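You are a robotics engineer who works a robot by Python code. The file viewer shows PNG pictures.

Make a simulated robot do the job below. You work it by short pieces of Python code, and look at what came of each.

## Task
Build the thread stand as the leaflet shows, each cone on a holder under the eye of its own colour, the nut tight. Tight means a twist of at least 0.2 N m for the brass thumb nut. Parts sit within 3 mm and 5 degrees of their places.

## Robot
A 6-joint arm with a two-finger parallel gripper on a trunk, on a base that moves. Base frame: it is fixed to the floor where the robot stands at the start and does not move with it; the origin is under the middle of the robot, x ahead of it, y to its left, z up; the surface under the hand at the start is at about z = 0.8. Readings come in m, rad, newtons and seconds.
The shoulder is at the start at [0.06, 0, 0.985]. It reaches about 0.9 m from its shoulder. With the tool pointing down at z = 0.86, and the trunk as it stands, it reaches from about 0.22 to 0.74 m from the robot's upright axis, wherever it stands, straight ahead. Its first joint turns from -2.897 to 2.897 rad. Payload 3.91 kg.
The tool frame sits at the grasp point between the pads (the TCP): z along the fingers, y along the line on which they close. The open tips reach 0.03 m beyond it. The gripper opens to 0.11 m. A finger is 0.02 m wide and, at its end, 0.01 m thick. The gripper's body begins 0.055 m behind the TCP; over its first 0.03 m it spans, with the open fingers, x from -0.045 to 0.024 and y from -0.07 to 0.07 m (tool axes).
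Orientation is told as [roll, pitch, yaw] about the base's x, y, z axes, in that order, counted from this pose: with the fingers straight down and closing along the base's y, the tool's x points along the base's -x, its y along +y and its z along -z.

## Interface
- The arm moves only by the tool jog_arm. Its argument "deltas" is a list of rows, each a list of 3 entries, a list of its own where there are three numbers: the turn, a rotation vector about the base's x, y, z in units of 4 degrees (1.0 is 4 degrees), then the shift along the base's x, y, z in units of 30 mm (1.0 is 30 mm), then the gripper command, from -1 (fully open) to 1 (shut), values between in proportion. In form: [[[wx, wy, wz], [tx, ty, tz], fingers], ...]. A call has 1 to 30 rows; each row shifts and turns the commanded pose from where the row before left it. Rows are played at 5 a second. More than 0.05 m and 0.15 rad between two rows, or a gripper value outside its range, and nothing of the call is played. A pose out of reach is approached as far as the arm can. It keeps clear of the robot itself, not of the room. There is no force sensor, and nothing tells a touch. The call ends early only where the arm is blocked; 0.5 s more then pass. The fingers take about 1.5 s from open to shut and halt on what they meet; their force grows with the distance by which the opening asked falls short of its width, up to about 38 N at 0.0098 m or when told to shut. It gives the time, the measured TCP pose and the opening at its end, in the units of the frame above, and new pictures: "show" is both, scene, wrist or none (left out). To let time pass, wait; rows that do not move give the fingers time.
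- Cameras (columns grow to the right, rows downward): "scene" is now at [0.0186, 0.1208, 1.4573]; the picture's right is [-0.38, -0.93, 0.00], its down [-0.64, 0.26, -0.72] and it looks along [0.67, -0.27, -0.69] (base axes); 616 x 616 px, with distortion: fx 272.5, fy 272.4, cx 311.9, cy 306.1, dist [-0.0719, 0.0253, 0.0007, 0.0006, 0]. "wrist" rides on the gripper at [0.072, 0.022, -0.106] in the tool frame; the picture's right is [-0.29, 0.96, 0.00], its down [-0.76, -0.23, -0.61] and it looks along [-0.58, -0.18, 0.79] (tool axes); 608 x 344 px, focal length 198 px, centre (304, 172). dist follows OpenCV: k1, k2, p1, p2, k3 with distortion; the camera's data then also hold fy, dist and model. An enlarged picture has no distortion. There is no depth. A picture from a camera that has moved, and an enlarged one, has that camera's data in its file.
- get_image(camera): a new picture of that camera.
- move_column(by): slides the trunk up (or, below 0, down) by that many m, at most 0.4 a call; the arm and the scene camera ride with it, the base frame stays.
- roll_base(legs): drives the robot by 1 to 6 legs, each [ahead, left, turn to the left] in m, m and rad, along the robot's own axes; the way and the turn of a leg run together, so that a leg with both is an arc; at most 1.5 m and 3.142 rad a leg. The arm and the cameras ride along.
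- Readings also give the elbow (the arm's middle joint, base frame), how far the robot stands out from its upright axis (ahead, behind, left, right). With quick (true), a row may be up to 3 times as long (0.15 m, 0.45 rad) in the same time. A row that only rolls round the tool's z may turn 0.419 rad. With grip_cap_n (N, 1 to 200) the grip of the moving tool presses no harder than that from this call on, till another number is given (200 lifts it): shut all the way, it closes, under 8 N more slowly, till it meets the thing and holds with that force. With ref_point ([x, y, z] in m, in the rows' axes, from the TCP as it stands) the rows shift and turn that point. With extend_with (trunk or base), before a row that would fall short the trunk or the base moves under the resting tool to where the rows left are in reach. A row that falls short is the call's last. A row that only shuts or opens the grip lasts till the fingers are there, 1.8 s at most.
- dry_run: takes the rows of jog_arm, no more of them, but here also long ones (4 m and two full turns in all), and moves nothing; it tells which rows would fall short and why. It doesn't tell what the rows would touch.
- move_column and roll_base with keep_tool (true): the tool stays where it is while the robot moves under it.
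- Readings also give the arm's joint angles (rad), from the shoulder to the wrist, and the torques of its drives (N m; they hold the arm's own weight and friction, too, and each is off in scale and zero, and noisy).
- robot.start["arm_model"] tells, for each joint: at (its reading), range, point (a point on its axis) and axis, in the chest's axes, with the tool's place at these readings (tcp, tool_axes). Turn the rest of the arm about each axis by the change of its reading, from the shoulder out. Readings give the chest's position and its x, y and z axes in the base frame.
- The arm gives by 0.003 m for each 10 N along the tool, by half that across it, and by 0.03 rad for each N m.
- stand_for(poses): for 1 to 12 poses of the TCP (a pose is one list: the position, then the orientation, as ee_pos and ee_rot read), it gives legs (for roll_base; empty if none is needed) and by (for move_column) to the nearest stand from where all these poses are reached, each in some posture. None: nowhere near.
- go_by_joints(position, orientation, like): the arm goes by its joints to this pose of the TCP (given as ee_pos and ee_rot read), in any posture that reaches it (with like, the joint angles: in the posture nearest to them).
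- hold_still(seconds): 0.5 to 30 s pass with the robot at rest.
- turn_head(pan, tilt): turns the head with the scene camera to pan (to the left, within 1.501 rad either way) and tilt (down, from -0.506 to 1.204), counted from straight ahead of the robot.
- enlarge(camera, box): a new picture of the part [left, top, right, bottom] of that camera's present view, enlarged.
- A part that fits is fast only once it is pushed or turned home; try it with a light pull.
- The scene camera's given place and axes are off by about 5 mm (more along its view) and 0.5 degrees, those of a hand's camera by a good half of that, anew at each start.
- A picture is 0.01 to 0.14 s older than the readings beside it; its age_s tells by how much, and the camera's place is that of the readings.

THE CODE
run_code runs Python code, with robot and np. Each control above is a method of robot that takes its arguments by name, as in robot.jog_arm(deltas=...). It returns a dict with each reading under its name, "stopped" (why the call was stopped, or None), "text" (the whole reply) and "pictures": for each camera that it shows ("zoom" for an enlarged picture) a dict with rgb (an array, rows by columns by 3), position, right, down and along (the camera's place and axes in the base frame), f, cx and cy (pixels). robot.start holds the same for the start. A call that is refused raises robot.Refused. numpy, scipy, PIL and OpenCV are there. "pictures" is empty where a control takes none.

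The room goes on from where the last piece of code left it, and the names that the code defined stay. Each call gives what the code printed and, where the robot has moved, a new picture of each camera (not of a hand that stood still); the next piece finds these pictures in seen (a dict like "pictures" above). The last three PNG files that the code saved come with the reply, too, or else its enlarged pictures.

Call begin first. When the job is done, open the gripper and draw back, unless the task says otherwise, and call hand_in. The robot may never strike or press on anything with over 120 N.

Request:
begin()

```text
The code runs in /workdir/runs/start0.
clock: 0.0
ee_pos: [0.3344, -0.2146, 1.1253]
ee_rot: [0.001, 0.001, -0.001]
width: 0.1099
joint angles: [0.663, 0.115, 0.0, 1.424, 0.0, 1.604, -0.663]
joint torques: [-0.05, -7.97, -0.07, -6.94, -0.11, 0.04, -0.02]
elbow: [0.0698, -0.0075, 1.35]
trunk travel left (down, up): [-0.425, 0.165]
robot x, y, heading: [0.0011, -0.0026, -0.006]
stands out: [0.389, 0.296, 0.296, 0.296]
chest position: [-0.0001, 0.0006, 0.9852]
chest axes: [[1.0, 0.0, -0.0002], [0.0, 1.0, -0.0001], [0.0002, 0.0001, 1.0]]
head pan, tilt: [-0.387, 0.766]
at 0 s; pictures: scene, wrist
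```

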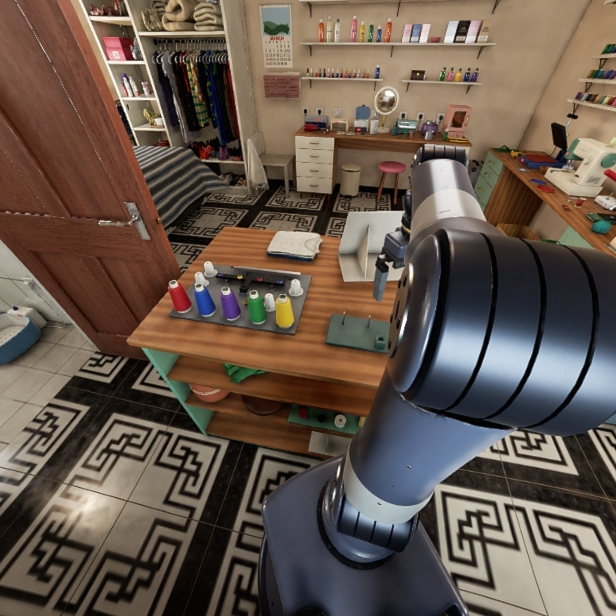

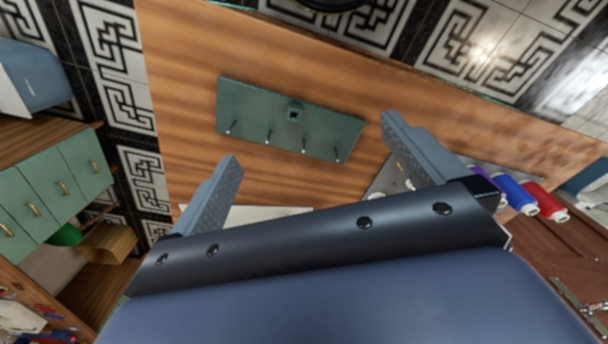

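```python
print(robot.start.keys())
print(robot.start['arm_model'])
from PIL import Image
def save(p,name):
    Image.fromarray(p['rgb']).save(name)
r=robot.enlarge(camera='scene',box=[160,220,320,360]); save(r['pictures']['zoom'],'a.png')
print({k:v for k,v in r['pictures']['zoom'].items() if k!='rgb'}, r['pictures']['zoom']['rgb'].shape)
r=robot.enlarge(camera='scene',box=[310,190,430,310]); save(r['pictures']['zoom'],'b.png')
r=robot.enlarge(camera='scene',box=[310,280,410,380]); save(r['pictures']['zoom'],'c.png')
```

```text
dict_keys(['stopped', 'text', 'clock', 'ee_pos', 'ee_rot', 'width', 'joint angles', 'joint torques', 'elbow', 'trunk travel left (down, up)', 'robot x, y, heading', 'stands out', 'chest position', 'chest axes', 'head pan, tilt', 'pictures', 'arm_model'])
{'at': [0.6641, 0.11467, 0.0, 1.42349, 0.0, 1.60326, -0.6641], 'range': [[-2.86234, 2.86234], [-1.46608, 2.05949], [0.0, 0.0], [0.03491, 2.6529], [-2.86234, 2.86234], [-2.00713, 2.00713], [-3.00197, 3.00197]], 'point': [[0.0599, -0.0001, -0.1655], [0.0598, -0.0001, 0.0002], [0.0697, -0.0078, 0.1087], [0.0691, -0.0074, 0.3652], [0.1545, -0.0743, 0.3387], [0.3343, -0.215, 0.3462], [0.3343, -0.215, 0.2762]], 'axis': [[0.0002, 0.0001, -1.0], [0.6163, 0.7875, 0.0002], [0.0, 0.0, 0.0], [0.6163, 0.7875, 0.0002], [0.7871, -0.616, 0.0326], [0.6163, 0.7875, 0.0001], [0.0002, 0.0, -1.0]], 'slides': [False, False, False, False, False, False, False], 'tcp': [0.3344, -0.215, 0.1412], 'tool_axes': [[-1.0, 0.0, -0.0002], [0.0, 1.0, 0.0], [0.0002, 0.0, -1.0]]}
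{'position': array([0.0186, 0.1208, 1.4573]), 'right': array([-3.786e-01, -9.256e-01,  1.000e-04]), 'down': array([-0.6424,  0.2626, -0.72  ]), 'along': array([ 0.6664, -0.2727, -0.694 ]), 'f': 1020.3, 'cx': 585.3, 'cy': 370.6, 'age_s': 0.042} (616, 616, 3)
at 0 s; pictures: a.png, b.png, c.png
```

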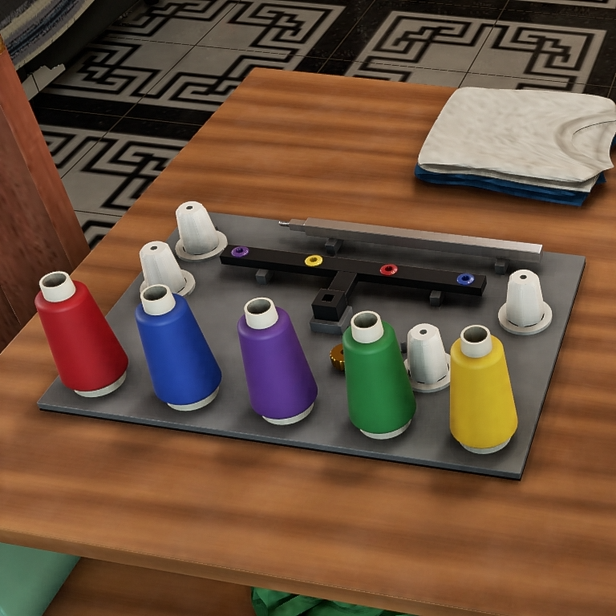

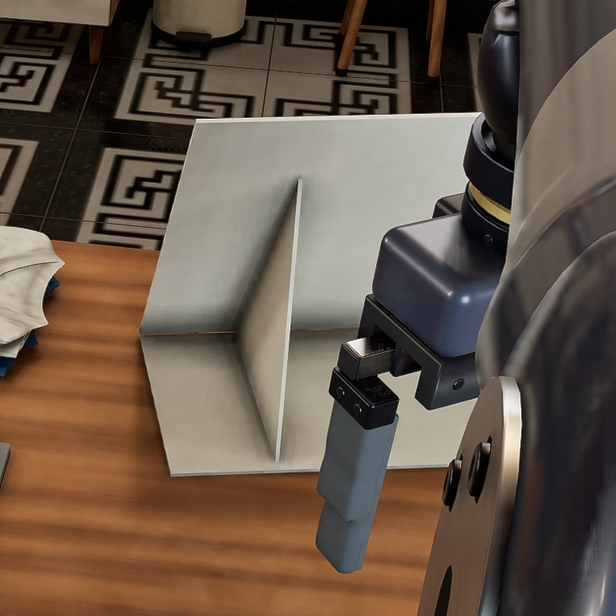

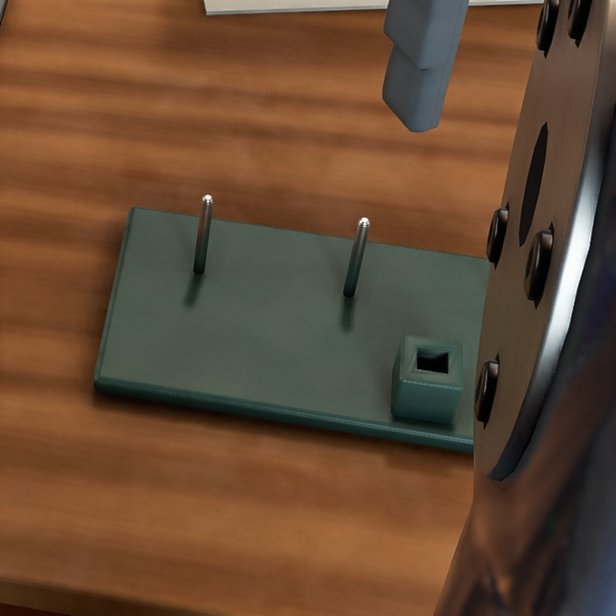

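```python
import cv2
from scipy.spatial.transform import Rotation as Rot
np.set_printoptions(precision=4,suppress=True,linewidth=150)
def ray(p,u,v):
    if 'dist' in p and p['dist'] is not None:
        K=np.array([[p['f'],0,p['cx']],[0,p.get('fy',p['f']),p['cy']],[0,0,1.]])
        x,y=cv2.undistortPoints(np.array([[[u,v]]],float),K,np.array(p['dist'],float))[0,0]
    else:
        x=(u-p['cx'])/p['f']; y=(v-p['cy'])/p['f']
    d=np.array(p['right'])*x+np.array(p['down'])*y+np.array(p['along'])
    return np.array(p['position']),d/np.linalg.norm(d)
def onz(p,u,v,z):
    o,d=ray(p,u,v); return o+d*(z-o[2])/d[2]
def proj(p,X):
    X=np.atleast_2d(X)-np.array(p['position'])
    c=np.stack([X@p['right'],X@p['down'],X@p['along']],1)
    if 'dist' in p and p['dist'] is not None:
        K=np.array([[p['f'],0,p['cx']],[0,p.get('fy',p['f']),p['cy']],[0,0,1.]])
        return cv2.projectPoints(c,np.zeros(3),np.zeros(3),K,np.array(p['dist'],float))[0][:,0]
    return np.stack([c[:,0]/c[:,2]*p['f']+p['cx'],c[:,1]/c[:,2]*p['f']+p['cy']],1)
def tri(obs):
    A=np.zeros((3,3));b=np.zeros(3);rs=[]
    for p,u,v in obs:
        o,d=ray(p,u,v);M=np.eye(3)-np.outer(d,d);A+=M;b+=M@o;rs.append((o,M))
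    X=np.linalg.solve(A,b)
    return X,np.array([np.linalg.norm(M@(X-o)) for o,M in rs])
S0=robot.start['pictures']['scene'];W0=robot.start['pictures']['wrist']
print({k:v for k,v in S0.items() if k!='rgb'});print({k:v for k,v in W0.items() if k!='rgb'})
for n,(u,v) in dict(tabNL=(128,341),tabFL=(225,227),tabN=(378,381),matNL=(169,315),matNR=(295,335),matFR=(312,275),leafNL=(343,282),leafFL=(338,255),baseNL=(326,343),baseFL=(331,313)).items():
    print(n,onz(S0,u,v,0.8))
for n,(u,v) in dict(a=(217,75),b=(366,120),c=(345,163),d=(216,132),t1=(137,0),t2=(172,220),l=(180,205)).items():
    print(n,onz(W0,u,v,0.8))
r=robot.turn_head(pan=0.5,tilt=0.6); save(r['pictures']['scene'],'a.png')
r=robot.turn_head(pan=-1.2,tilt=0.6); save(r['pictures']['scene'],'b.png')
r=robot.turn_head(pan=-0.0,tilt=0.8)
```

```text
{'position': array([0.0186, 0.1208, 1.4573]), 'right': array([-0.3786, -0.9256,  0.0001]), 'down': array([-0.6424,  0.2626, -0.72  ]), 'along': array([ 0.6664, -0.2727, -0.694 ]), 'f': 272.5, 'cx': 311.9, 'cy': 306.1, 'fy': 272.4, 'dist': array([-0.0719,  0.0253,  0.0007,  0.0006,  0.    ]), 'model': 'radial', 'age_s': 0.042}
{'position': array([ 0.2635, -0.1936,  1.232 ]), 'right': array([ 0.2901,  0.957 , -0.0008]), 'down': array([ 0.7589, -0.2295,  0.6094]), 'along': array([ 0.583 , -0.1774, -0.7929]), 'f': 198.2, 'cx': 304.0, 'cy': 172.0, 'age_s': 0.018}
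tabNL [0.7229 0.4594 0.8   ]
tabFL [1.3524 0.0517 0.8   ]
tabN [ 0.3096 -0.1928  0.8   ]
matNL [0.7947 0.3323 0.8   ]
matNR [ 0.549 -0.039  0.8  ]
matFR [ 0.8134 -0.2048  0.8   ]
leafNL [ 0.7279 -0.2982  0.8   ]
leafFL [ 0.9025 -0.363   0.8   ]
baseNL [ 0.4833 -0.1159  0.8   ]
baseFL [ 0.5941 -0.1846  0.8   ]
a [ 0.2969 -0.3857  0.8   ]
b [ 0.4787 -0.111   0.8   ]
c [ 0.5838 -0.1773  0.8   ]
d [ 0.4055 -0.4559  0.8   ]
t1 [ 0.1589 -0.4502  0.8   ]
t2 [ 0.6478 -0.7767  0.8   ]
l [ 0.5935 -0.7028  0.8   ]
at 6 s; pictures: scene, wrist, a.png, b.png
```

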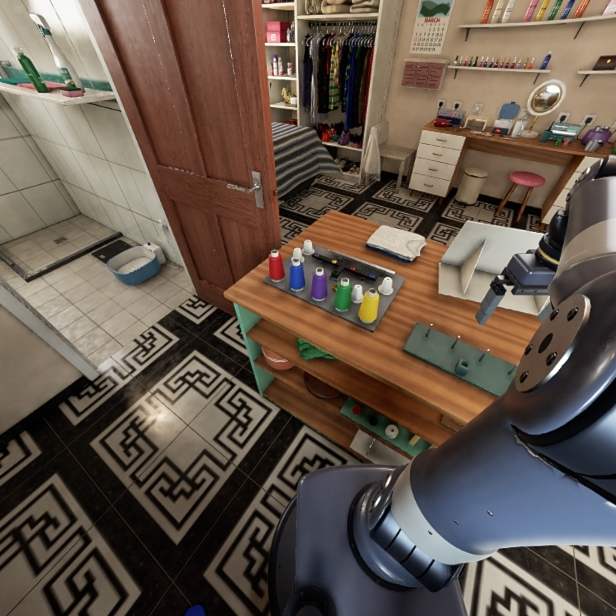

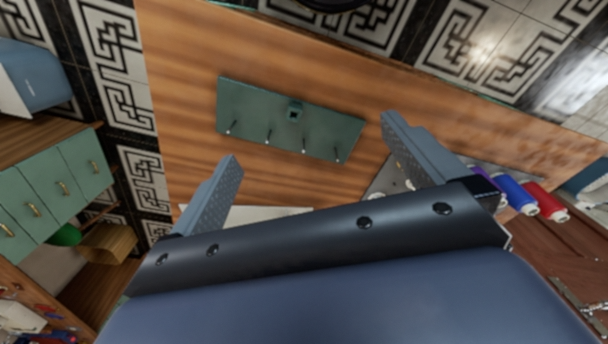

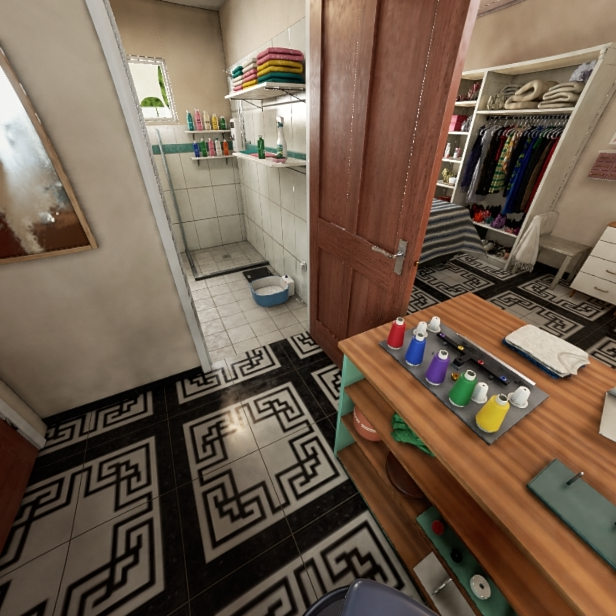

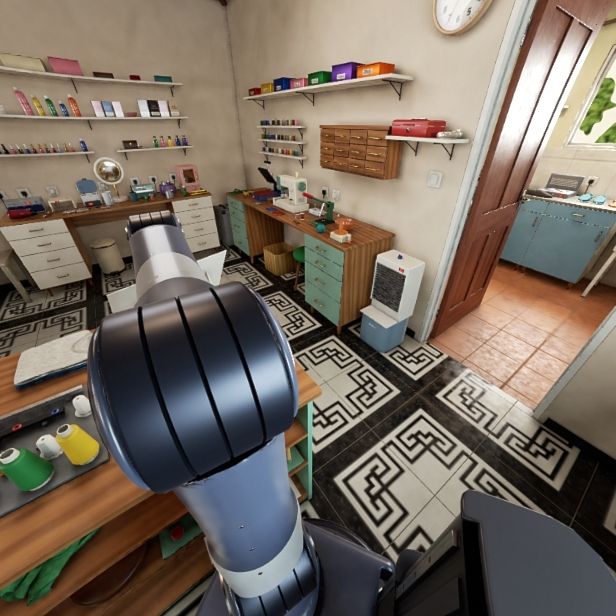

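```python
th=np.radians(-32.4)
A=np.array([np.cos(th),np.sin(th),0]);L=np.array([-np.sin(th),np.cos(th),0]);Z=np.array([0,0,1.])
def T(X): X=np.array(X);return np.stack([X@A,X@L,X@Z],-1)
def B(a,l,z): return a*A+l*L+z*Z
r=robot.turn_head(pan=-1.2,tilt=0.6); P1=r['pictures']['scene']
for n,(u,v) in dict(desk1=(338,335),desk2=(303,303),cooler1=(385,353),cooler2=(360,340),door=(425,345),basket=(275,277),deskfar=(235,255),bin=(115,275),draw=(220,255),draw2=(40,290),tabfoot=(310,497)).items():
    print(n,T(onz(P1,u,v,0.0)))
print(T(onz(P1,321,392,0.8)))
for n,(u,v) in dict(stool=(390,205),bin=(350,196),draw=(315,193),chair=(275,195),bed=(205,195),bed2=(170,228)).items():
    print(n,T(onz(S0,u,v,0.0)))
def topview(p,z,arange,lrange,res,name=None):
    a=np.arange(arange[1],arange[0],-res);l=np.arange(lrange[1],lrange[0],-res)
    aa,ll=np.meshgrid(a,l,indexing='ij')
    X=aa.reshape(-1,1)*A+ll.reshape(-1,1)*L+z*Z
    uv=proj(p,X).reshape(len(a),len(l),2).astype(np.float32)
    dep=((X-p['position'])@p['along']).reshape(len(a),len(l))
    im=cv2.remap(p['rgb'],uv[...,0],uv[...,1],cv2.INTER_CUBIC); im[dep<0.01]=0
    if name: Image.fromarray(im).save(name)
    return im
_=topview(P1,0,(-1,4),(-3,2),0.007,'a.png')
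```

```text
desk1 [ 1.2008 -1.1548  0.    ]
desk2 [ 1.7643 -1.1942  0.    ]
cooler1 [ 0.8243 -1.3059  0.    ]
cooler2 [ 1.0472 -1.2575  0.    ]
door [ 0.6914 -1.6335  0.    ]
basket [ 2.3894 -1.242   0.    ]
deskfar [ 3.2478 -1.1226  0.    ]
bin [3.5995 0.2726 0.    ]
draw [ 3.3722 -0.9609  0.    ]
draw2 [3.7147 1.0038 0.    ]
tabfoot [ 0.3721 -0.2634  0.    ]
[ 0.347  -0.2904  0.8   ]
stool [ 3.4609 -0.2789  0.    ]
bin [3.6526 0.2495 0.    ]
draw [ 3.6693  0.7345 -0.    ]
chair [3.5076 1.2621 0.    ]
bed [3.3697 2.2346 0.    ]
bed2 [2.4153 2.1921 0.    ]
at 7 s; pictures: scene, wrist, a.png
```

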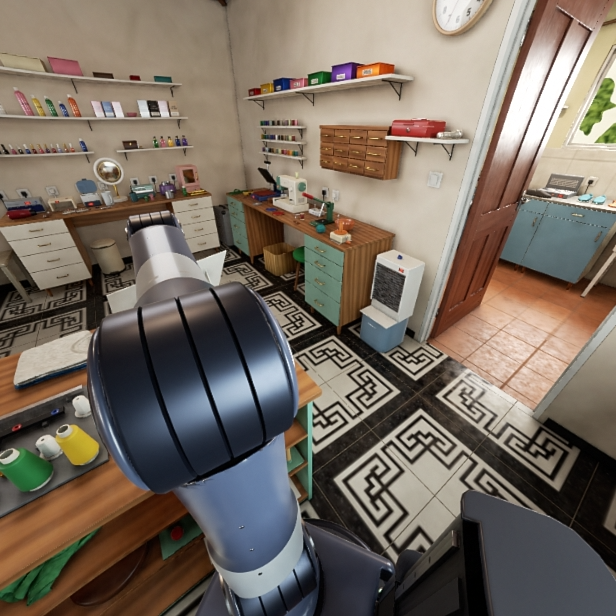

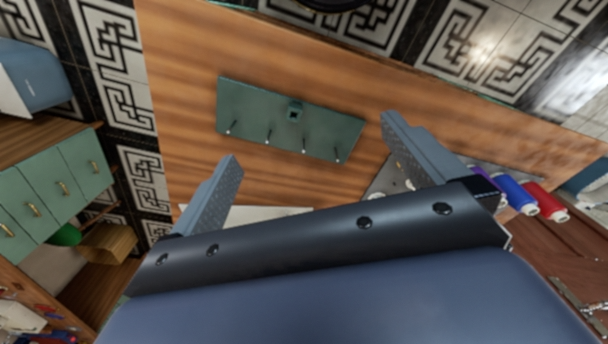

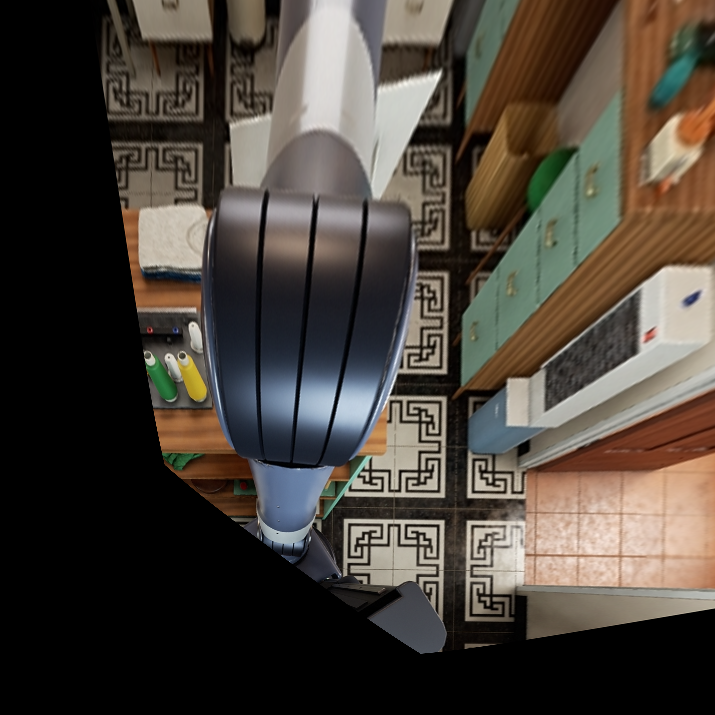

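```python
R0=np.diag([-1.,1,-1])
st={'r':r,'g':-1.0}
def Rof(r): return Rot.from_euler('xyz',r['ee_rot']).as_matrix()@R0
def rpy(R): return Rot.from_matrix(R@R0).as_euler('xyz')
def upd(r):
    st['r']=r
    if r.get('stopped'): print('STOPPED:',r['stopped'])
    return r
def pos(): return np.array(st['r']['ee_pos'])
def ori(): return Rof(st['r'])
def rep():
    r=st['r'];print('t',r['clock'],'T',T(r['ee_pos']),'rot',r['ee_rot'],'w',r['width'],'q',r['joint angles'],'tau',r['joint torques'])
def rows_for(dp,dr,g,step=0.03,astep=0.12,n=None):
    dp=np.array(dp,float);dr=np.array(dr,float)
    if n is None: n=max(1,int(np.ceil(np.linalg.norm(dp)/step-1e-9)),int(np.ceil(np.linalg.norm(dr)/astep-1e-9)))
    return [[(dr/n/np.radians(4)).tolist(),(dp/n/0.03).tolist(),float(g)] for _ in range(n)]
def play(rows,**kw):
    for i in range(0,len(rows),30):
        r=upd(robot.jog_arm(deltas=rows[i:i+30],**kw))
        if r.get('stopped'): break
    return r
def rel(dp=(0,0,0),dr=(0,0,0),g=None,step=0.03,astep=0.12,n=None,**kw):
    if g is not None: st['g']=g
    return play(rows_for(dp,dr,st['g'],step,astep,n),**kw)
def goto(p=None,R=None,**kw):
    dp=np.zeros(3) if p is None else np.array(p)-pos()
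    dr=np.zeros(3) if R is None else Rot.from_matrix(R@ori().T).as_rotvec()
    return rel(dp,dr,**kw)
def base():
    r=st['r'];ax=np.array(r['chest axes']);return np.array(r['robot x, y, heading'])
def drive(a,l,hd,**kw):
    # go to table-frame a,l with heading hd (rel. to table a axis); straight line then turn
    x,y,h=base();tg=B(a,l,0);d=tg[:2]-[x,y]
    c,s=np.cos(h),np.sin(h)
    legs=[]
    if np.linalg.norm(d)>0.004: legs.append([c*d[0]+s*d[1],-s*d[0]+c*d[1],0])
    dh=(hd+th-h+np.pi)%(2*np.pi)-np.pi
    if abs(dh)>0.01: legs.append([0,0,dh])
    r=upd(robot.roll_base(legs=[[float(v) for v in l_] for l_ in legs],**kw))
    x,y,h=base();print('base T',T([x,y,0]),'hd',h-th, r['chest position'])
    return r
r=rel((0,0.08,0.10));rep();print(r['text'])
r=drive(-0.05,0,0)
r=drive(-0.05,-0.72,0)
r=upd(robot.turn_head(pan=0.0,tilt=0.75));print(r['text'])
```

```text
t 8.8 T [0.3557 0.0642 1.2268] rot [-0.001, 0.001, -0.001] w 0.1099 q [0.461, 0.024, 0.0, 1.21, -0.002, 1.906, -0.461] tau [0.41, -5.81, 0.07, -6.53, 0.07, 0.01, -0.08]
clock: 8.8
ee_pos: [0.3347, -0.1364, 1.2268]
ee_rot: [-0.001, 0.001, -0.001]
width: 0.1099
joint angles: [0.461, 0.024, 0.0, 1.21, -0.002, 1.906, -0.461]
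joint torques: [0.41, -5.81, 0.07, -6.53, 0.07, 0.01, -0.08]
elbow: [0.0383, 0.0094, 1.3494]
joints allow a turn about the tool's z of: [3.316, -2.443]
trunk travel left (down, up): [-0.425, 0.165]
robot x, y, heading: [0.0011, -0.0026, -0.006]
stands out: [0.386, 0.296, 0.296, 0.296]
chest position: [-0.0002, 0.0007, 0.9852]
chest axes: [[1.0, 0.0, -0.0001], [0.0, 1.0, -0.0002], [0.0001, 0.0002, 1.0]]
head pan, tilt: [-1.201, 0.6]
base T [-0.0497  0.0012  0.    ] hd -0.008513322353837172 [-0.0429, 0.0292, 0.985]
base T [-0.0544 -0.7408  0.    ] hd -0.015513322353837178 [-0.4444, -0.5951, 0.9846]
clock: 17.1
ee_pos: [-0.2396, -0.8917, 1.2271]
ee_rot: [0.001, 0.0, -0.581]
width: 0.1099
joint angles: [0.463, 0.024, 0.0, 1.211, 0.0, 1.906, -0.463]
joint torques: [-0.4, -6.1, -0.05, -7.07, 0.0, 0.01, 0.01]
elbow: [-0.4043, -0.6099, 1.3484]
trunk travel left (down, up): [-0.425, 0.165]
robot x, y, heading: [-0.4428, -0.5962, -0.581]
stands out: [0.386, 0.296, 0.296, 0.296]
chest position: [-0.4444, -0.5951, 0.9846]
chest axes: [[0.8362, -0.5485, -0.0001], [0.5485, 0.8362, -0.0003], [0.0002, 0.0002, 1.0]]
head pan, tilt: [0.0, 0.75]
at 17 s; pictures: scene, wrist
```

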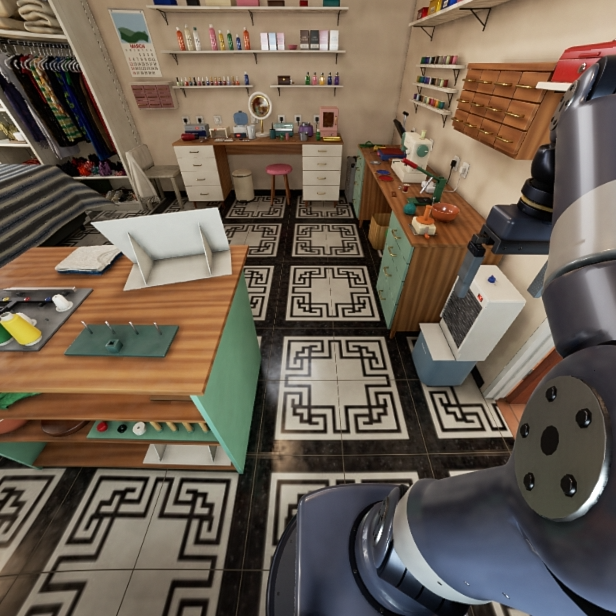

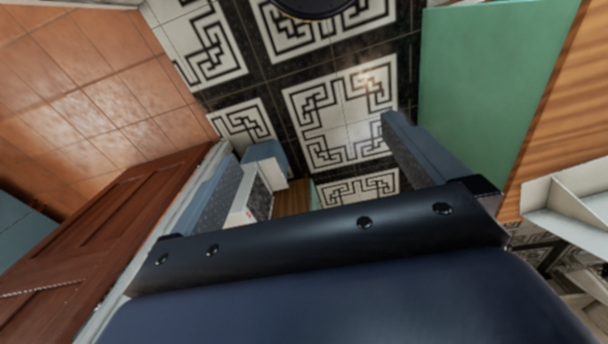

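```python
P=seen['scene']
for n,(u,v,z) in dict(tNR=(204,391,.8),tFR=(247,245,.8),tfoot=(243,473,0),tfoot2=(261,362,0),desk=(390,337,0),desk2=(378,300,0),cool=(422,385,0),deskT=(411,245,0.75),leafT1=(91,222,1.0),leafT2=(218,208,1.0)).items():
    print(n,T(onz(P,u,v,z)))
r=drive(0.75,-0.71,0)
r=drive(1.62,-0.70,0)
r=upd(robot.turn_head(pan=1.5,tilt=0.7))
```

```text
tNR [ 0.3465 -0.3033  0.8   ]
tFR [ 1.1038 -0.2992  0.8   ]
tfoot [ 0.361  -0.2619  0.    ]
tfoot2 [ 1.0095 -0.2751  0.    ]
desk [ 1.2072 -1.1564  0.    ]
desk2 [ 1.5983 -1.1466  0.    ]
cool [ 0.8232 -1.2684  0.    ]
deskT [ 1.1803 -1.1121  0.75  ]
leafT1 [0.9629 0.269  1.    ]
leafT2 [ 1.0637 -0.2159  1.    ]
base T [ 0.7318 -0.7055  0.    ] hd 0.003486677646162728 [0.238, -0.9884, 0.9848]
base T [ 1.5858 -0.7034  0.    ] hd -0.014513322353837177 [0.9589, -1.4449, 0.985]
at 28 s; pictures: scene, wrist
```

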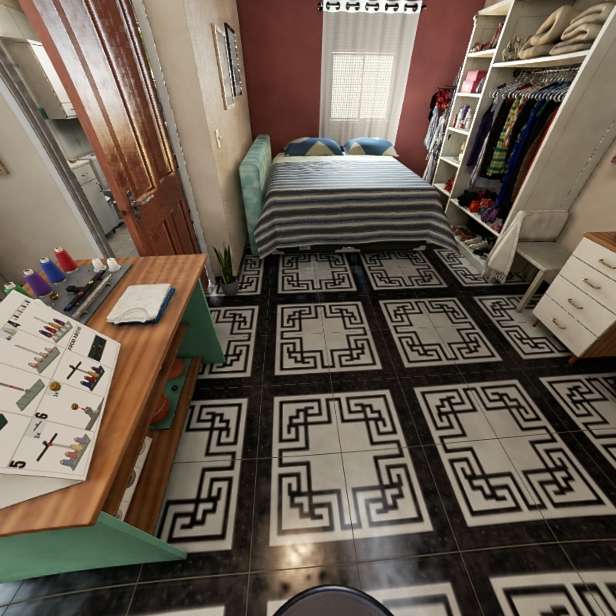

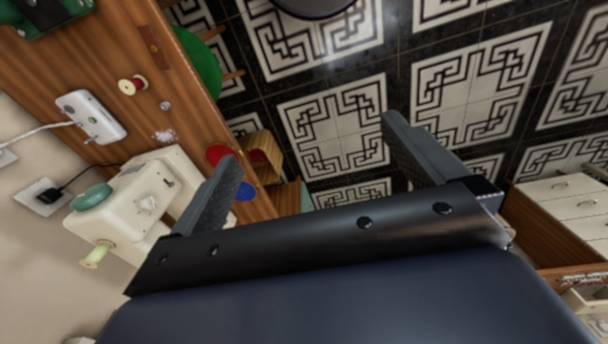

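```python
r=drive(1.58,-0.05,np.pi/2+0.2)
r=upd(robot.turn_head(pan=1.37,tilt=0.85))
```

```text
base T [ 1.5785 -0.0574  0.    ] hd 1.7434866776461626 [1.2997, -0.8955, 0.9855]
at 37 s; pictures: scene, wrist
```

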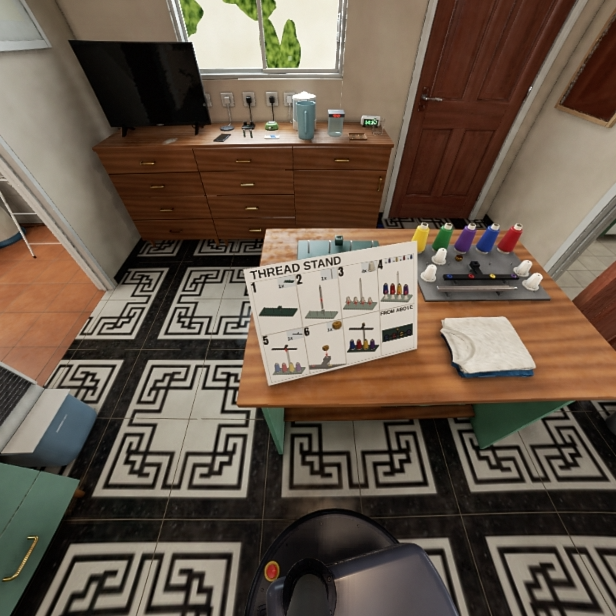

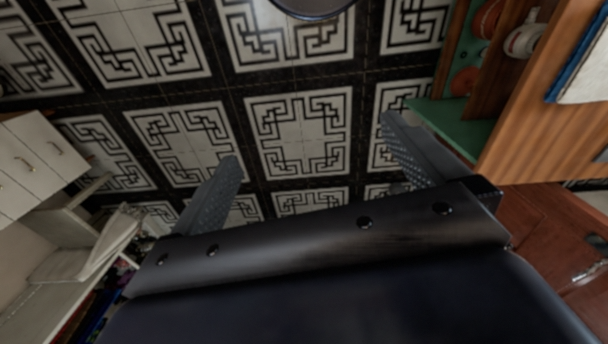

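```python
def zoom(cam,box,name):
    r=robot.enlarge(camera=cam,box=[int(round(b)) for b in box]);p=r['pictures']['zoom'];save(p,name);return p
zoom('scene',[235,220,425,410],'a.png');zoom('scene',[240,250,345,355],'b.png');zoom('scene',[325,245,430,350],'c.png');
```

```text
at 37 s; pictures: a.png, b.png, c.png
```

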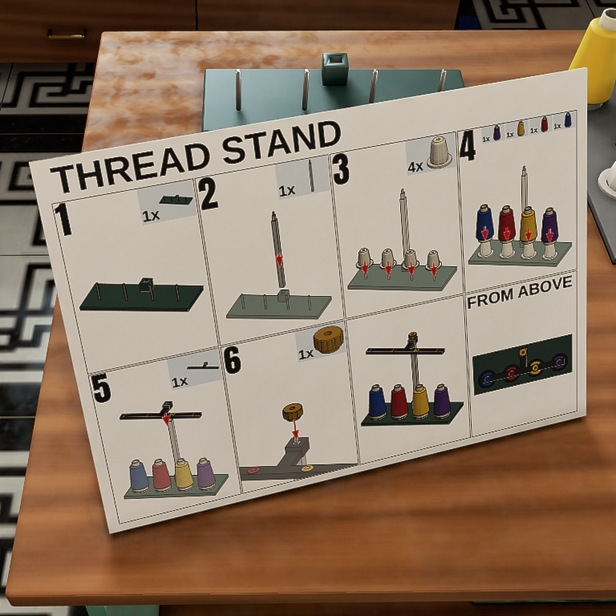

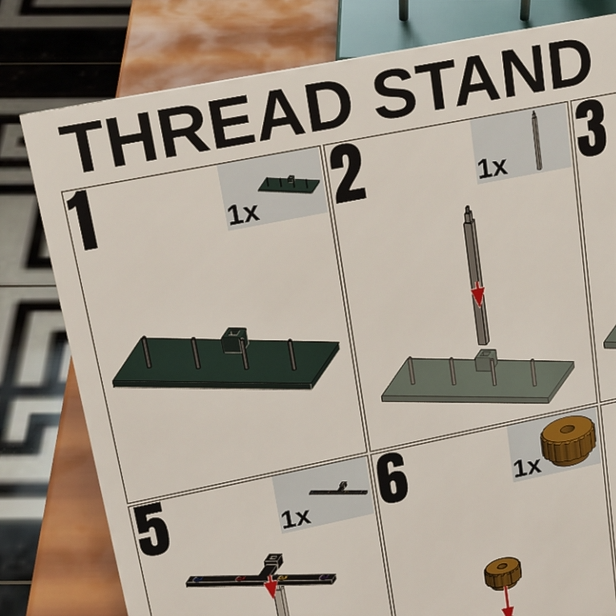

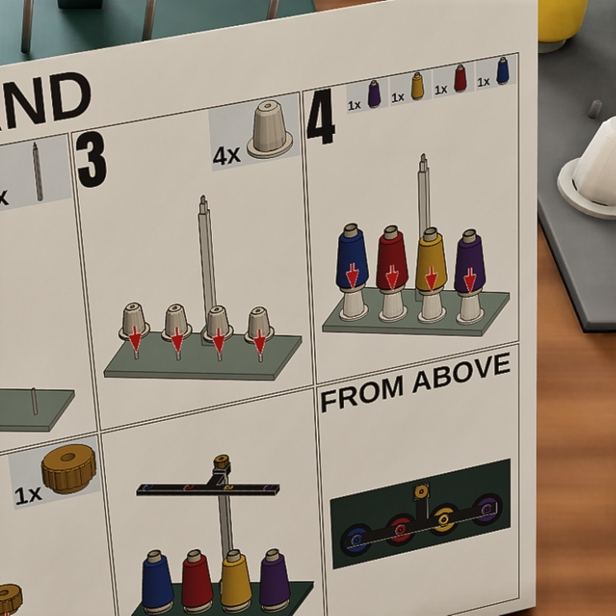

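```python
zoom('scene',[258,322,320,384],'a.png');zoom('scene',[300,315,360,375],'b.png');zoom('scene',[345,295,420,370],'c.png');
```

```text
at 37 s; pictures: a.png, b.png, c.png
```

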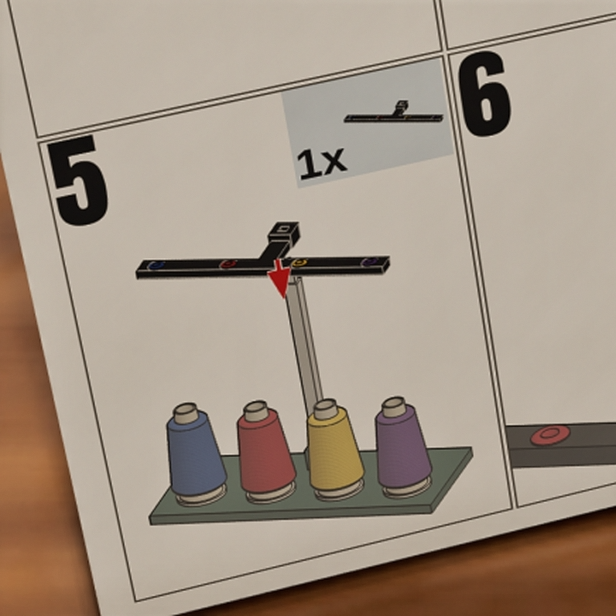

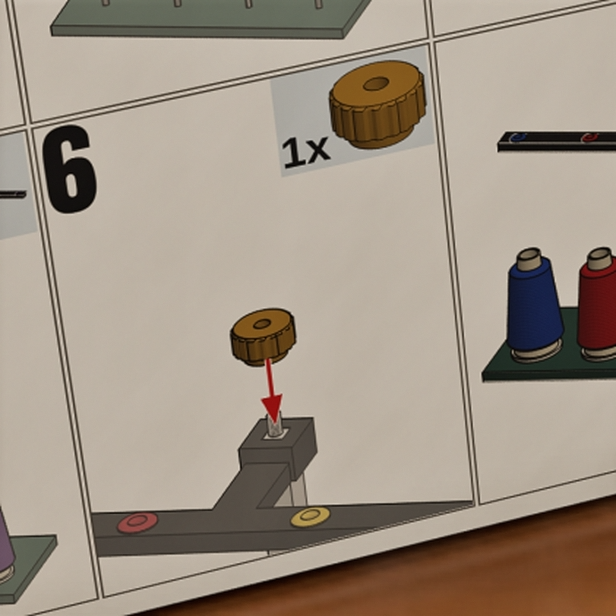

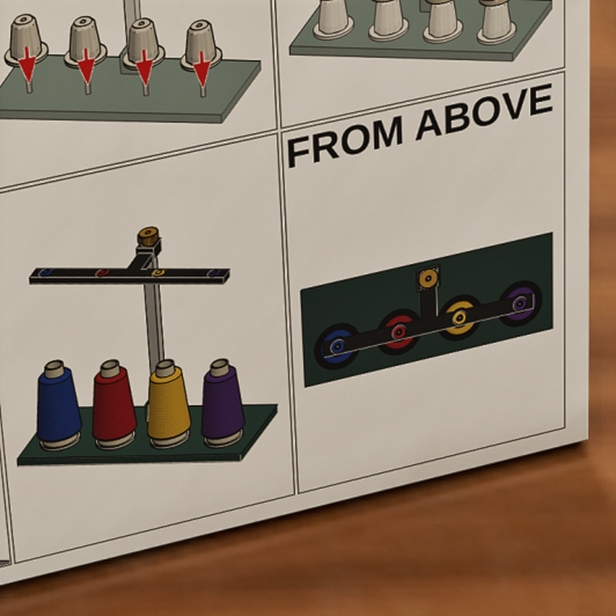

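```python
Zf1=zoom('scene',[410,190,555,335],'a.png');Zf2=zoom('scene',[435,235,505,305],'b.png');Zf3=zoom('scene',[295,205,385,295],'c.png');
```

```text
at 37 s; pictures: a.png, b.png, c.png
```

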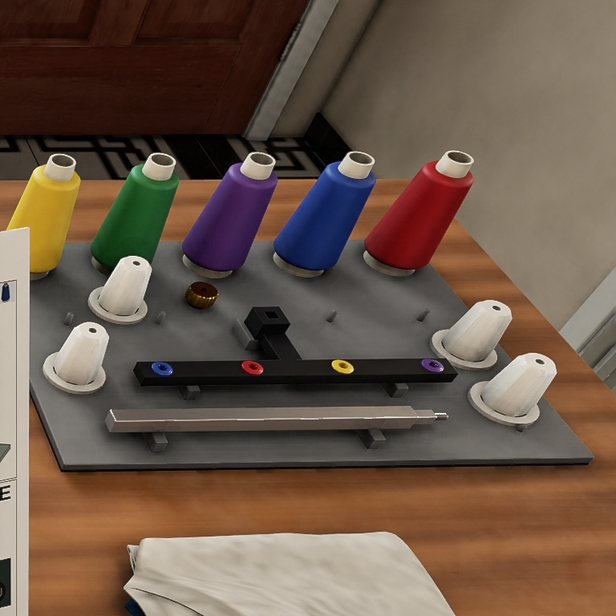

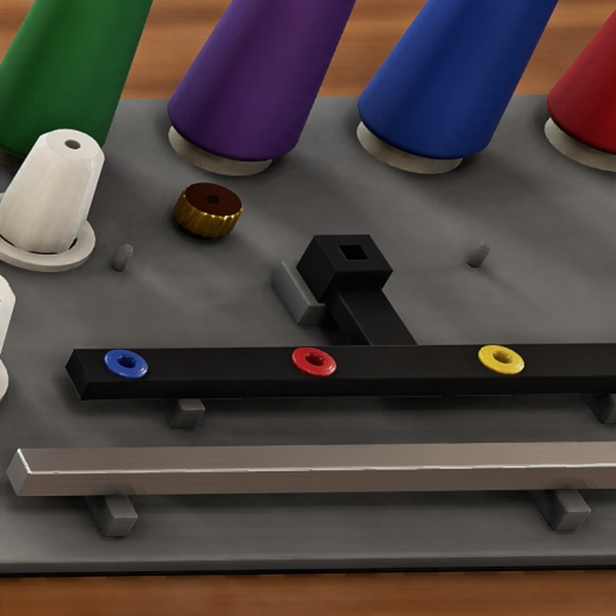

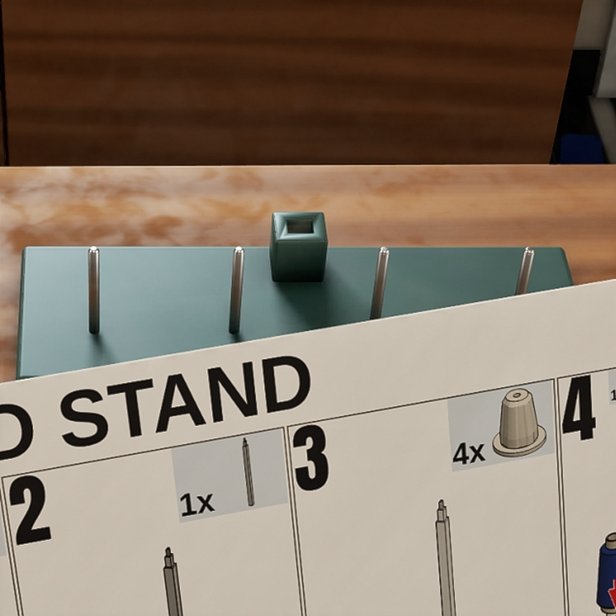

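```python
r=drive(1.60,-0.25,0)
r=drive(1.58,-0.70,0)
r=drive(0.75,-0.71,0)
r=drive(-0.06,-0.71,0)
r=drive(-0.06,0.28,0)
r=upd(robot.turn_head(pan=-0.0,tilt=0.85));print(r['text'])
```

```text
base T [ 1.5994 -0.2499  0.    ] hd -0.0435133223538372 [1.2165, -1.0682, 0.9845]
base T [ 1.5815 -0.7041  0.    ] hd 0.009486677646162733 [0.9575, -1.4409, 0.9848]
base T [ 0.7554 -0.7108  0.    ] hd 0.008486677646162732 [0.2575, -1.0003, 0.9851]
base T [-0.0518 -0.7046  0.    ] hd 0.002486677646162838 [-0.4214, -0.5664, 0.9859]
base T [-0.0754  0.2794  0.    ] hd 0.030486677646162752 [0.0856, 0.277, 0.9848]
clock: 61.2
ee_pos: [0.3024, -0.0132, 1.2286]
ee_rot: [0.002, -0.001, -0.538]
width: 0.1099
joint angles: [0.463, 0.024, 0.0, 1.211, 0.0, 1.906, -0.463]
joint torques: [-0.29, -6.05, 0.21, -6.85, -0.01, 0.06, 0.0]
elbow: [0.1257, 0.2633, 1.3504]
trunk travel left (down, up): [-0.425, 0.165]
robot x, y, heading: [0.0858, 0.2759, -0.535]
stands out: [0.386, 0.296, 0.296, 0.296]
chest position: [0.0849, 0.2756, 0.9855]
chest axes: [[0.859, -0.512, -0.0001], [0.512, 0.859, -0.0003], [0.0002, 0.0002, 1.0]]
head pan, tilt: [0.0, 0.85]
at 61 s; pictures: scene, wrist
```

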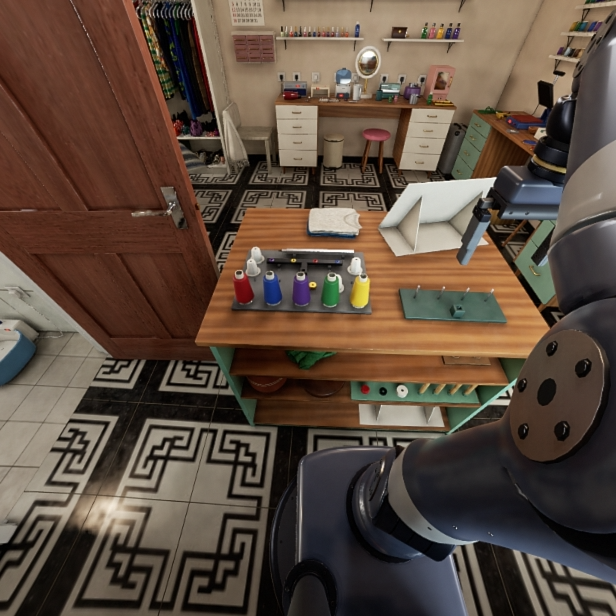

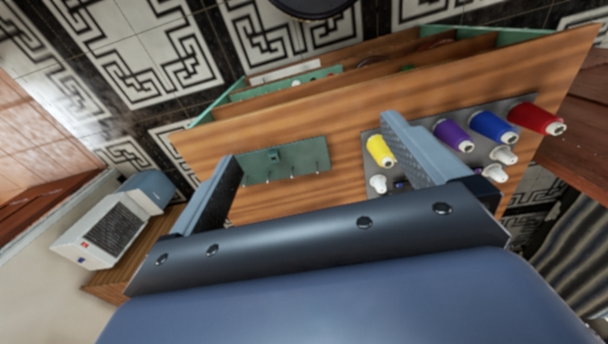

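```python
r=drive(0.005,0.26,0.0)
r=upd(robot.turn_head(pan=-0.1,tilt=0.85));P=r['pictures']['scene']
def zoomat(cam,X,half,name,P=None):
    if P is None: P=robot.get_image(camera=cam)['pictures'][cam]
    u,v=proj(P,X)[0];H,W=P['rgb'].shape[:2]
    hx=half; hy=half*H/W
    u=np.clip(u,hx,W-hx);v=np.clip(v,hy,H-hy)
    return zoom(cam,[u-hx,v-hy,u+hx,v+hy],name)
Zs1=zoomat('scene',B(0.54,0,0.82),65,'a.png',P)
Zs2=zoomat('scene',B(0.66,0.48,0.83),85,'b.png',P)
Zs3=zoomat('scene',B(0.74,0.48,0.83),55,'c.png',P)
```

```text
base T [0.0016 0.2567 0.    ] hd -0.0025133223538371663 [0.1439, 0.2163, 0.9846]
at 64 s; pictures: scene, wrist, a.png, b.png, c.png
```

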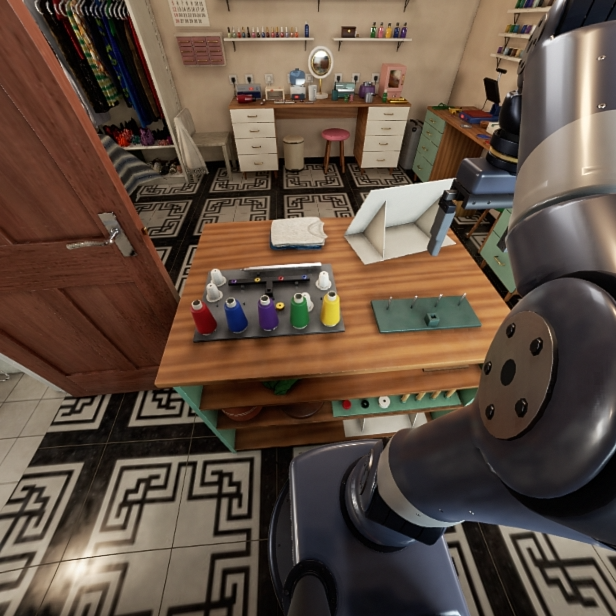

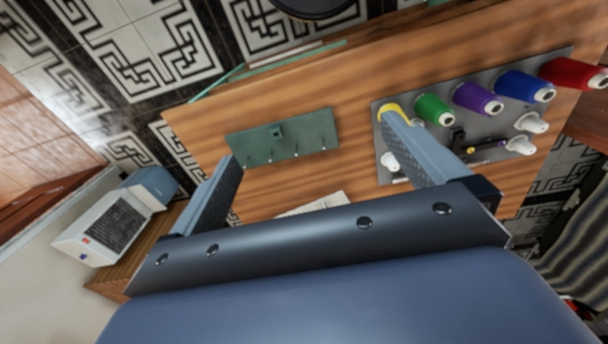

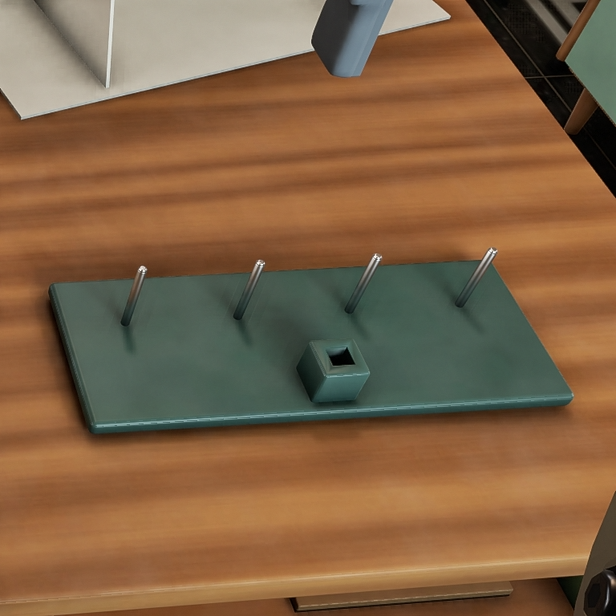

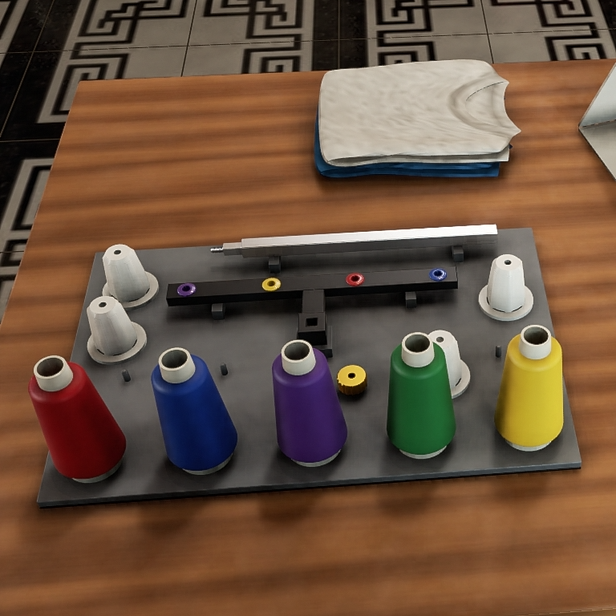

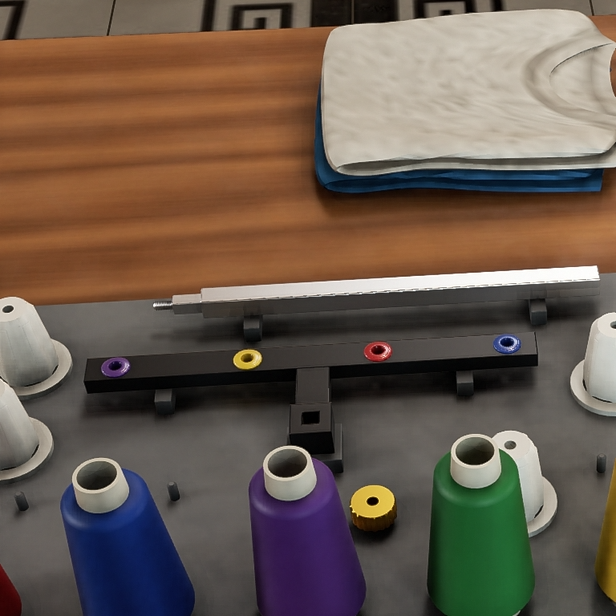

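```python
F=dict(eb=(162,368),er=(252,367),ey=(342,366),ep=(433,365),nut=(202,289),H1=(135,260),H2=(92,329),H3=(494,307),H4=(540,361),cy=(61,160),cg=(160,159),cp=(259,158),cb=(358,157),cr=(458,157),stud=(447,416),hub=(270,315))
N=dict(eb=(437,274),er=(355,279),ey=(271,284),ep=(186,289),nut=(352,375),H1=(439,338),H2=(508,262),H3=(102,304),H4=(117,252),cy=(537,335),cg=(417,343),cp=(297,351),cb=(175,358),cr=(51,367),stud=(211,250),hub=(312,321))
est={}
for k in F:
    X,e=tri([(Zf1,*F[k]),(Zs2,*N[k])]);est[k]=T(X);print(k,T(X),e)
for k,(a,b) in dict(p1=((94,250),(493,251)),p2=((238,250),(378,257)),p3=((384,250),(260,263)),p4=((528,251),(143,269)),s=((300,224),(340,355))).items():
    X,e=tri([(Zf3,*a),(Zs1,*b)]);est[k]=T(X);print(k,T(X),e)
```

```text
eb [0.6905 0.3556 0.8325] [0.0089 0.0089]
er [0.6906 0.4328 0.8326] [0.0086 0.0086]
ey [0.6908 0.5106 0.8327] [0.0086 0.0086]
ep [0.6913 0.5887 0.8329] [0.0082 0.0082]
nut [0.577  0.438  0.8261] [0.0092 0.0092]
H1 [0.5797 0.3615 0.8618] [0.0096 0.0096]
H2 [0.6712 0.292  0.8599] [0.0086 0.0086]
H3 [0.6483 0.6502 0.8605] [0.0089 0.0089]
H4 [0.7173 0.6477 0.86  ] [0.008 0.008]
cy [0.5173 0.2922 0.9245] [0.0084 0.0084]
cg [0.5164 0.3825 0.9247] [0.009 0.009]
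cp [0.5161 0.4718 0.9251] [0.0087 0.0087]
cb [0.5167 0.5609 0.9258] [0.0085 0.0085]
cr [0.5175 0.6508 0.9252] [0.0076 0.0076]
stud [0.7487 0.5712 0.8289] [0.0079 0.0079]
hub [0.6315 0.4712 0.84  ] [0.0089 0.0089]
p1 [ 0.5383 -0.1242  0.8674] [0.0082 0.0082]
p2 [ 0.5397 -0.0469  0.8674] [0.0084 0.0084]
p3 [0.5411 0.0317 0.8675] [0.0087 0.0087]
p4 [0.5426 0.109  0.8674] [0.0086 0.0086]
s [ 0.481  -0.006   0.8428] [0.0086 0.0086]
at 64 s; pictures: none, as the robot has not moved
```

```python
import time
def Rz(a): return Rot.from_rotvec([0,0,a]).as_matrix()
def Rt(yaw=0,lean=0,side=0):
    # yaw in deg from table axis; lean>0: tool tips point toward +tool x side (camera goes on top)
    return Rz(th+np.radians(yaw))@R0@Rot.from_euler('y',np.radians(lean)).as_matrix()@Rot.from_euler('x',np.radians(side)).as_matrix()
r=drive(0.025,0.39,0.0)
r=goto(B(0.55,0.45,1.10),Rt(0));rep()
r=goto(B(0.66,0.47,1.0),Rt(0));rep()
```

```text
base T [0.0272 0.3934 0.    ] hd -0.004513322353837168 [0.2329, 0.3138, 0.9847]
t 68.4 T [0.5499 0.4488 1.0971] rot [0.002, 0.0, -0.571] w 0.1099 q [-0.131, 0.442, 0.0, 1.112, 0.0, 1.588, 0.131] tau [0.17, -13.61, 0.21, -7.35, 0.04, 0.1, 0.0]
t 69.9 T [0.6598 0.4732 1.0021] rot [-0.002, 0.003, -0.561] w 0.1099 q [-0.147, 0.808, 0.0, 0.827, 0.0, 1.508, 0.138] tau [-0.65, -19.05, 0.2, -6.89, 0.0, 0.0, 0.04]
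at 70 s; pictures: scene, wrist
```

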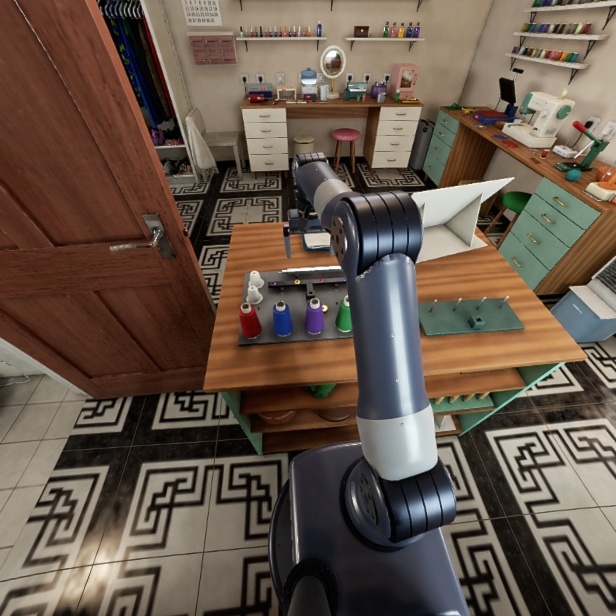

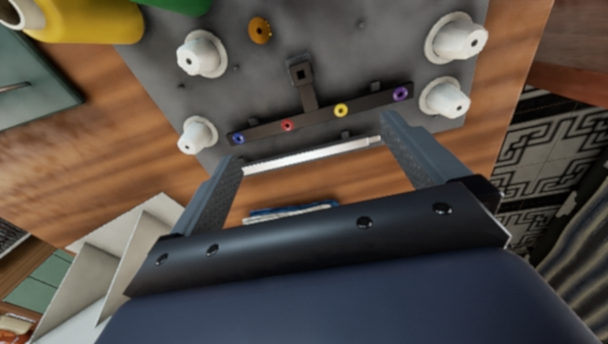

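```python
for i in range(2):
    r=upd(robot.hold_still(seconds=0.5));rep()
for i in range(3):
    rel(0.01*Z);rep();rel(-0.01*Z);rep()
r=robot.get_image(camera='wrist');print(r['text']);W=r['pictures']['wrist']
print(T(W['position']))
z=zoomat('wrist',B(0.69,0.47,0.825),100,'a.png',W);print({k:v for k,v in z.items() if k!='rgb'},z['rgb'].shape)
z=zoomat('wrist',B(0.68,0.65,0.855),50,'b.png',W)
z=zoomat('wrist',B(0.60,0.45,0.82),60,'c.png',W)
```

```text
t 70.4 T [0.6603 0.4729 1.0017] rot [-0.001, 0.002, -0.56] w 0.1099 q [-0.145, 0.81, 0.0, 0.827, 0.0, 1.506, 0.136] tau [-0.23, -19.41, 0.04, -6.68, 0.02, 0.02, 0.03]
t 70.9 T [0.6602 0.4729 1.0017] rot [-0.001, 0.002, -0.56] w 0.1099 q [-0.145, 0.808, 0.0, 0.827, 0.0, 1.506, 0.136] tau [-0.28, -19.05, -0.01, -7.0, 0.03, 0.03, 0.03]
t 71.4 T [0.66   0.4711 1.0102] rot [-0.001, 0.002, -0.56] w 0.1099 q [-0.145, 0.803, 0.0, 0.808, 0.0, 1.531, 0.136] tau [-0.02, -18.87, 0.44, -7.18, 0.0, 0.14, -0.03]
t 72.0 T [0.6588 0.4707 1.0019] rot [-0.001, 0.002, -0.56] w 0.1099 q [-0.145, 0.806, 0.0, 0.826, 0.0, 1.51, 0.136] tau [-0.1, -19.08, 0.37, -6.61, 0.02, 0.01, 0.0]
t 72.6 T [0.6588 0.4706 1.0116] rot [-0.001, 0.002, -0.56] w 0.1099 q [-0.143, 0.801, 0.0, 0.805, 0.0, 1.536, 0.134] tau [-0.21, -18.93, 0.36, -7.4, 0.0, 0.12, 0.01]
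t 73.1 T [0.6591 0.4719 1.0024] rot [-0.001, 0.002, -0.56] w 0.1099 q [-0.143, 0.806, 0.0, 0.824, 0.0, 1.511, 0.134] tau [0.31, -19.64, 0.43, -6.78, 0.02, -0.04, 0.03]
t 73.8 T [0.6598 0.4714 1.0111] rot [-0.001, 0.002, -0.56] w 0.1099 q [-0.145, 0.805, 0.0, 0.798, 0.0, 1.539, 0.136] tau [-0.06, -18.85, 0.1, -7.3, 0.0, 0.13, -0.04]
t 74.5 T [0.6599 0.4714 1.0019] rot [-0.001, 0.002, -0.56] w 0.1099 q [-0.147, 0.808, 0.0, 0.822, 0.0, 1.511, 0.138] tau [-0.72, -18.98, 0.22, -7.28, -0.03, -0.01, 0.06]
taken
[0.587  0.4952 1.1089]
{'position': array([0.761 , 0.1036, 1.1089]), 'right': array([ 0.7548,  0.656 , -0.0004]), 'down': array([ 0.5215, -0.5997,  0.607 ]), 'along': array([ 0.3979, -0.4584, -0.7947]), 'f': 602.5, 'cx': 291.8, 'cy': 355.9, 'age_s': 0.017} (344, 608, 3)
at 74 s; pictures: scene, wrist, a.png, b.png, c.png
```

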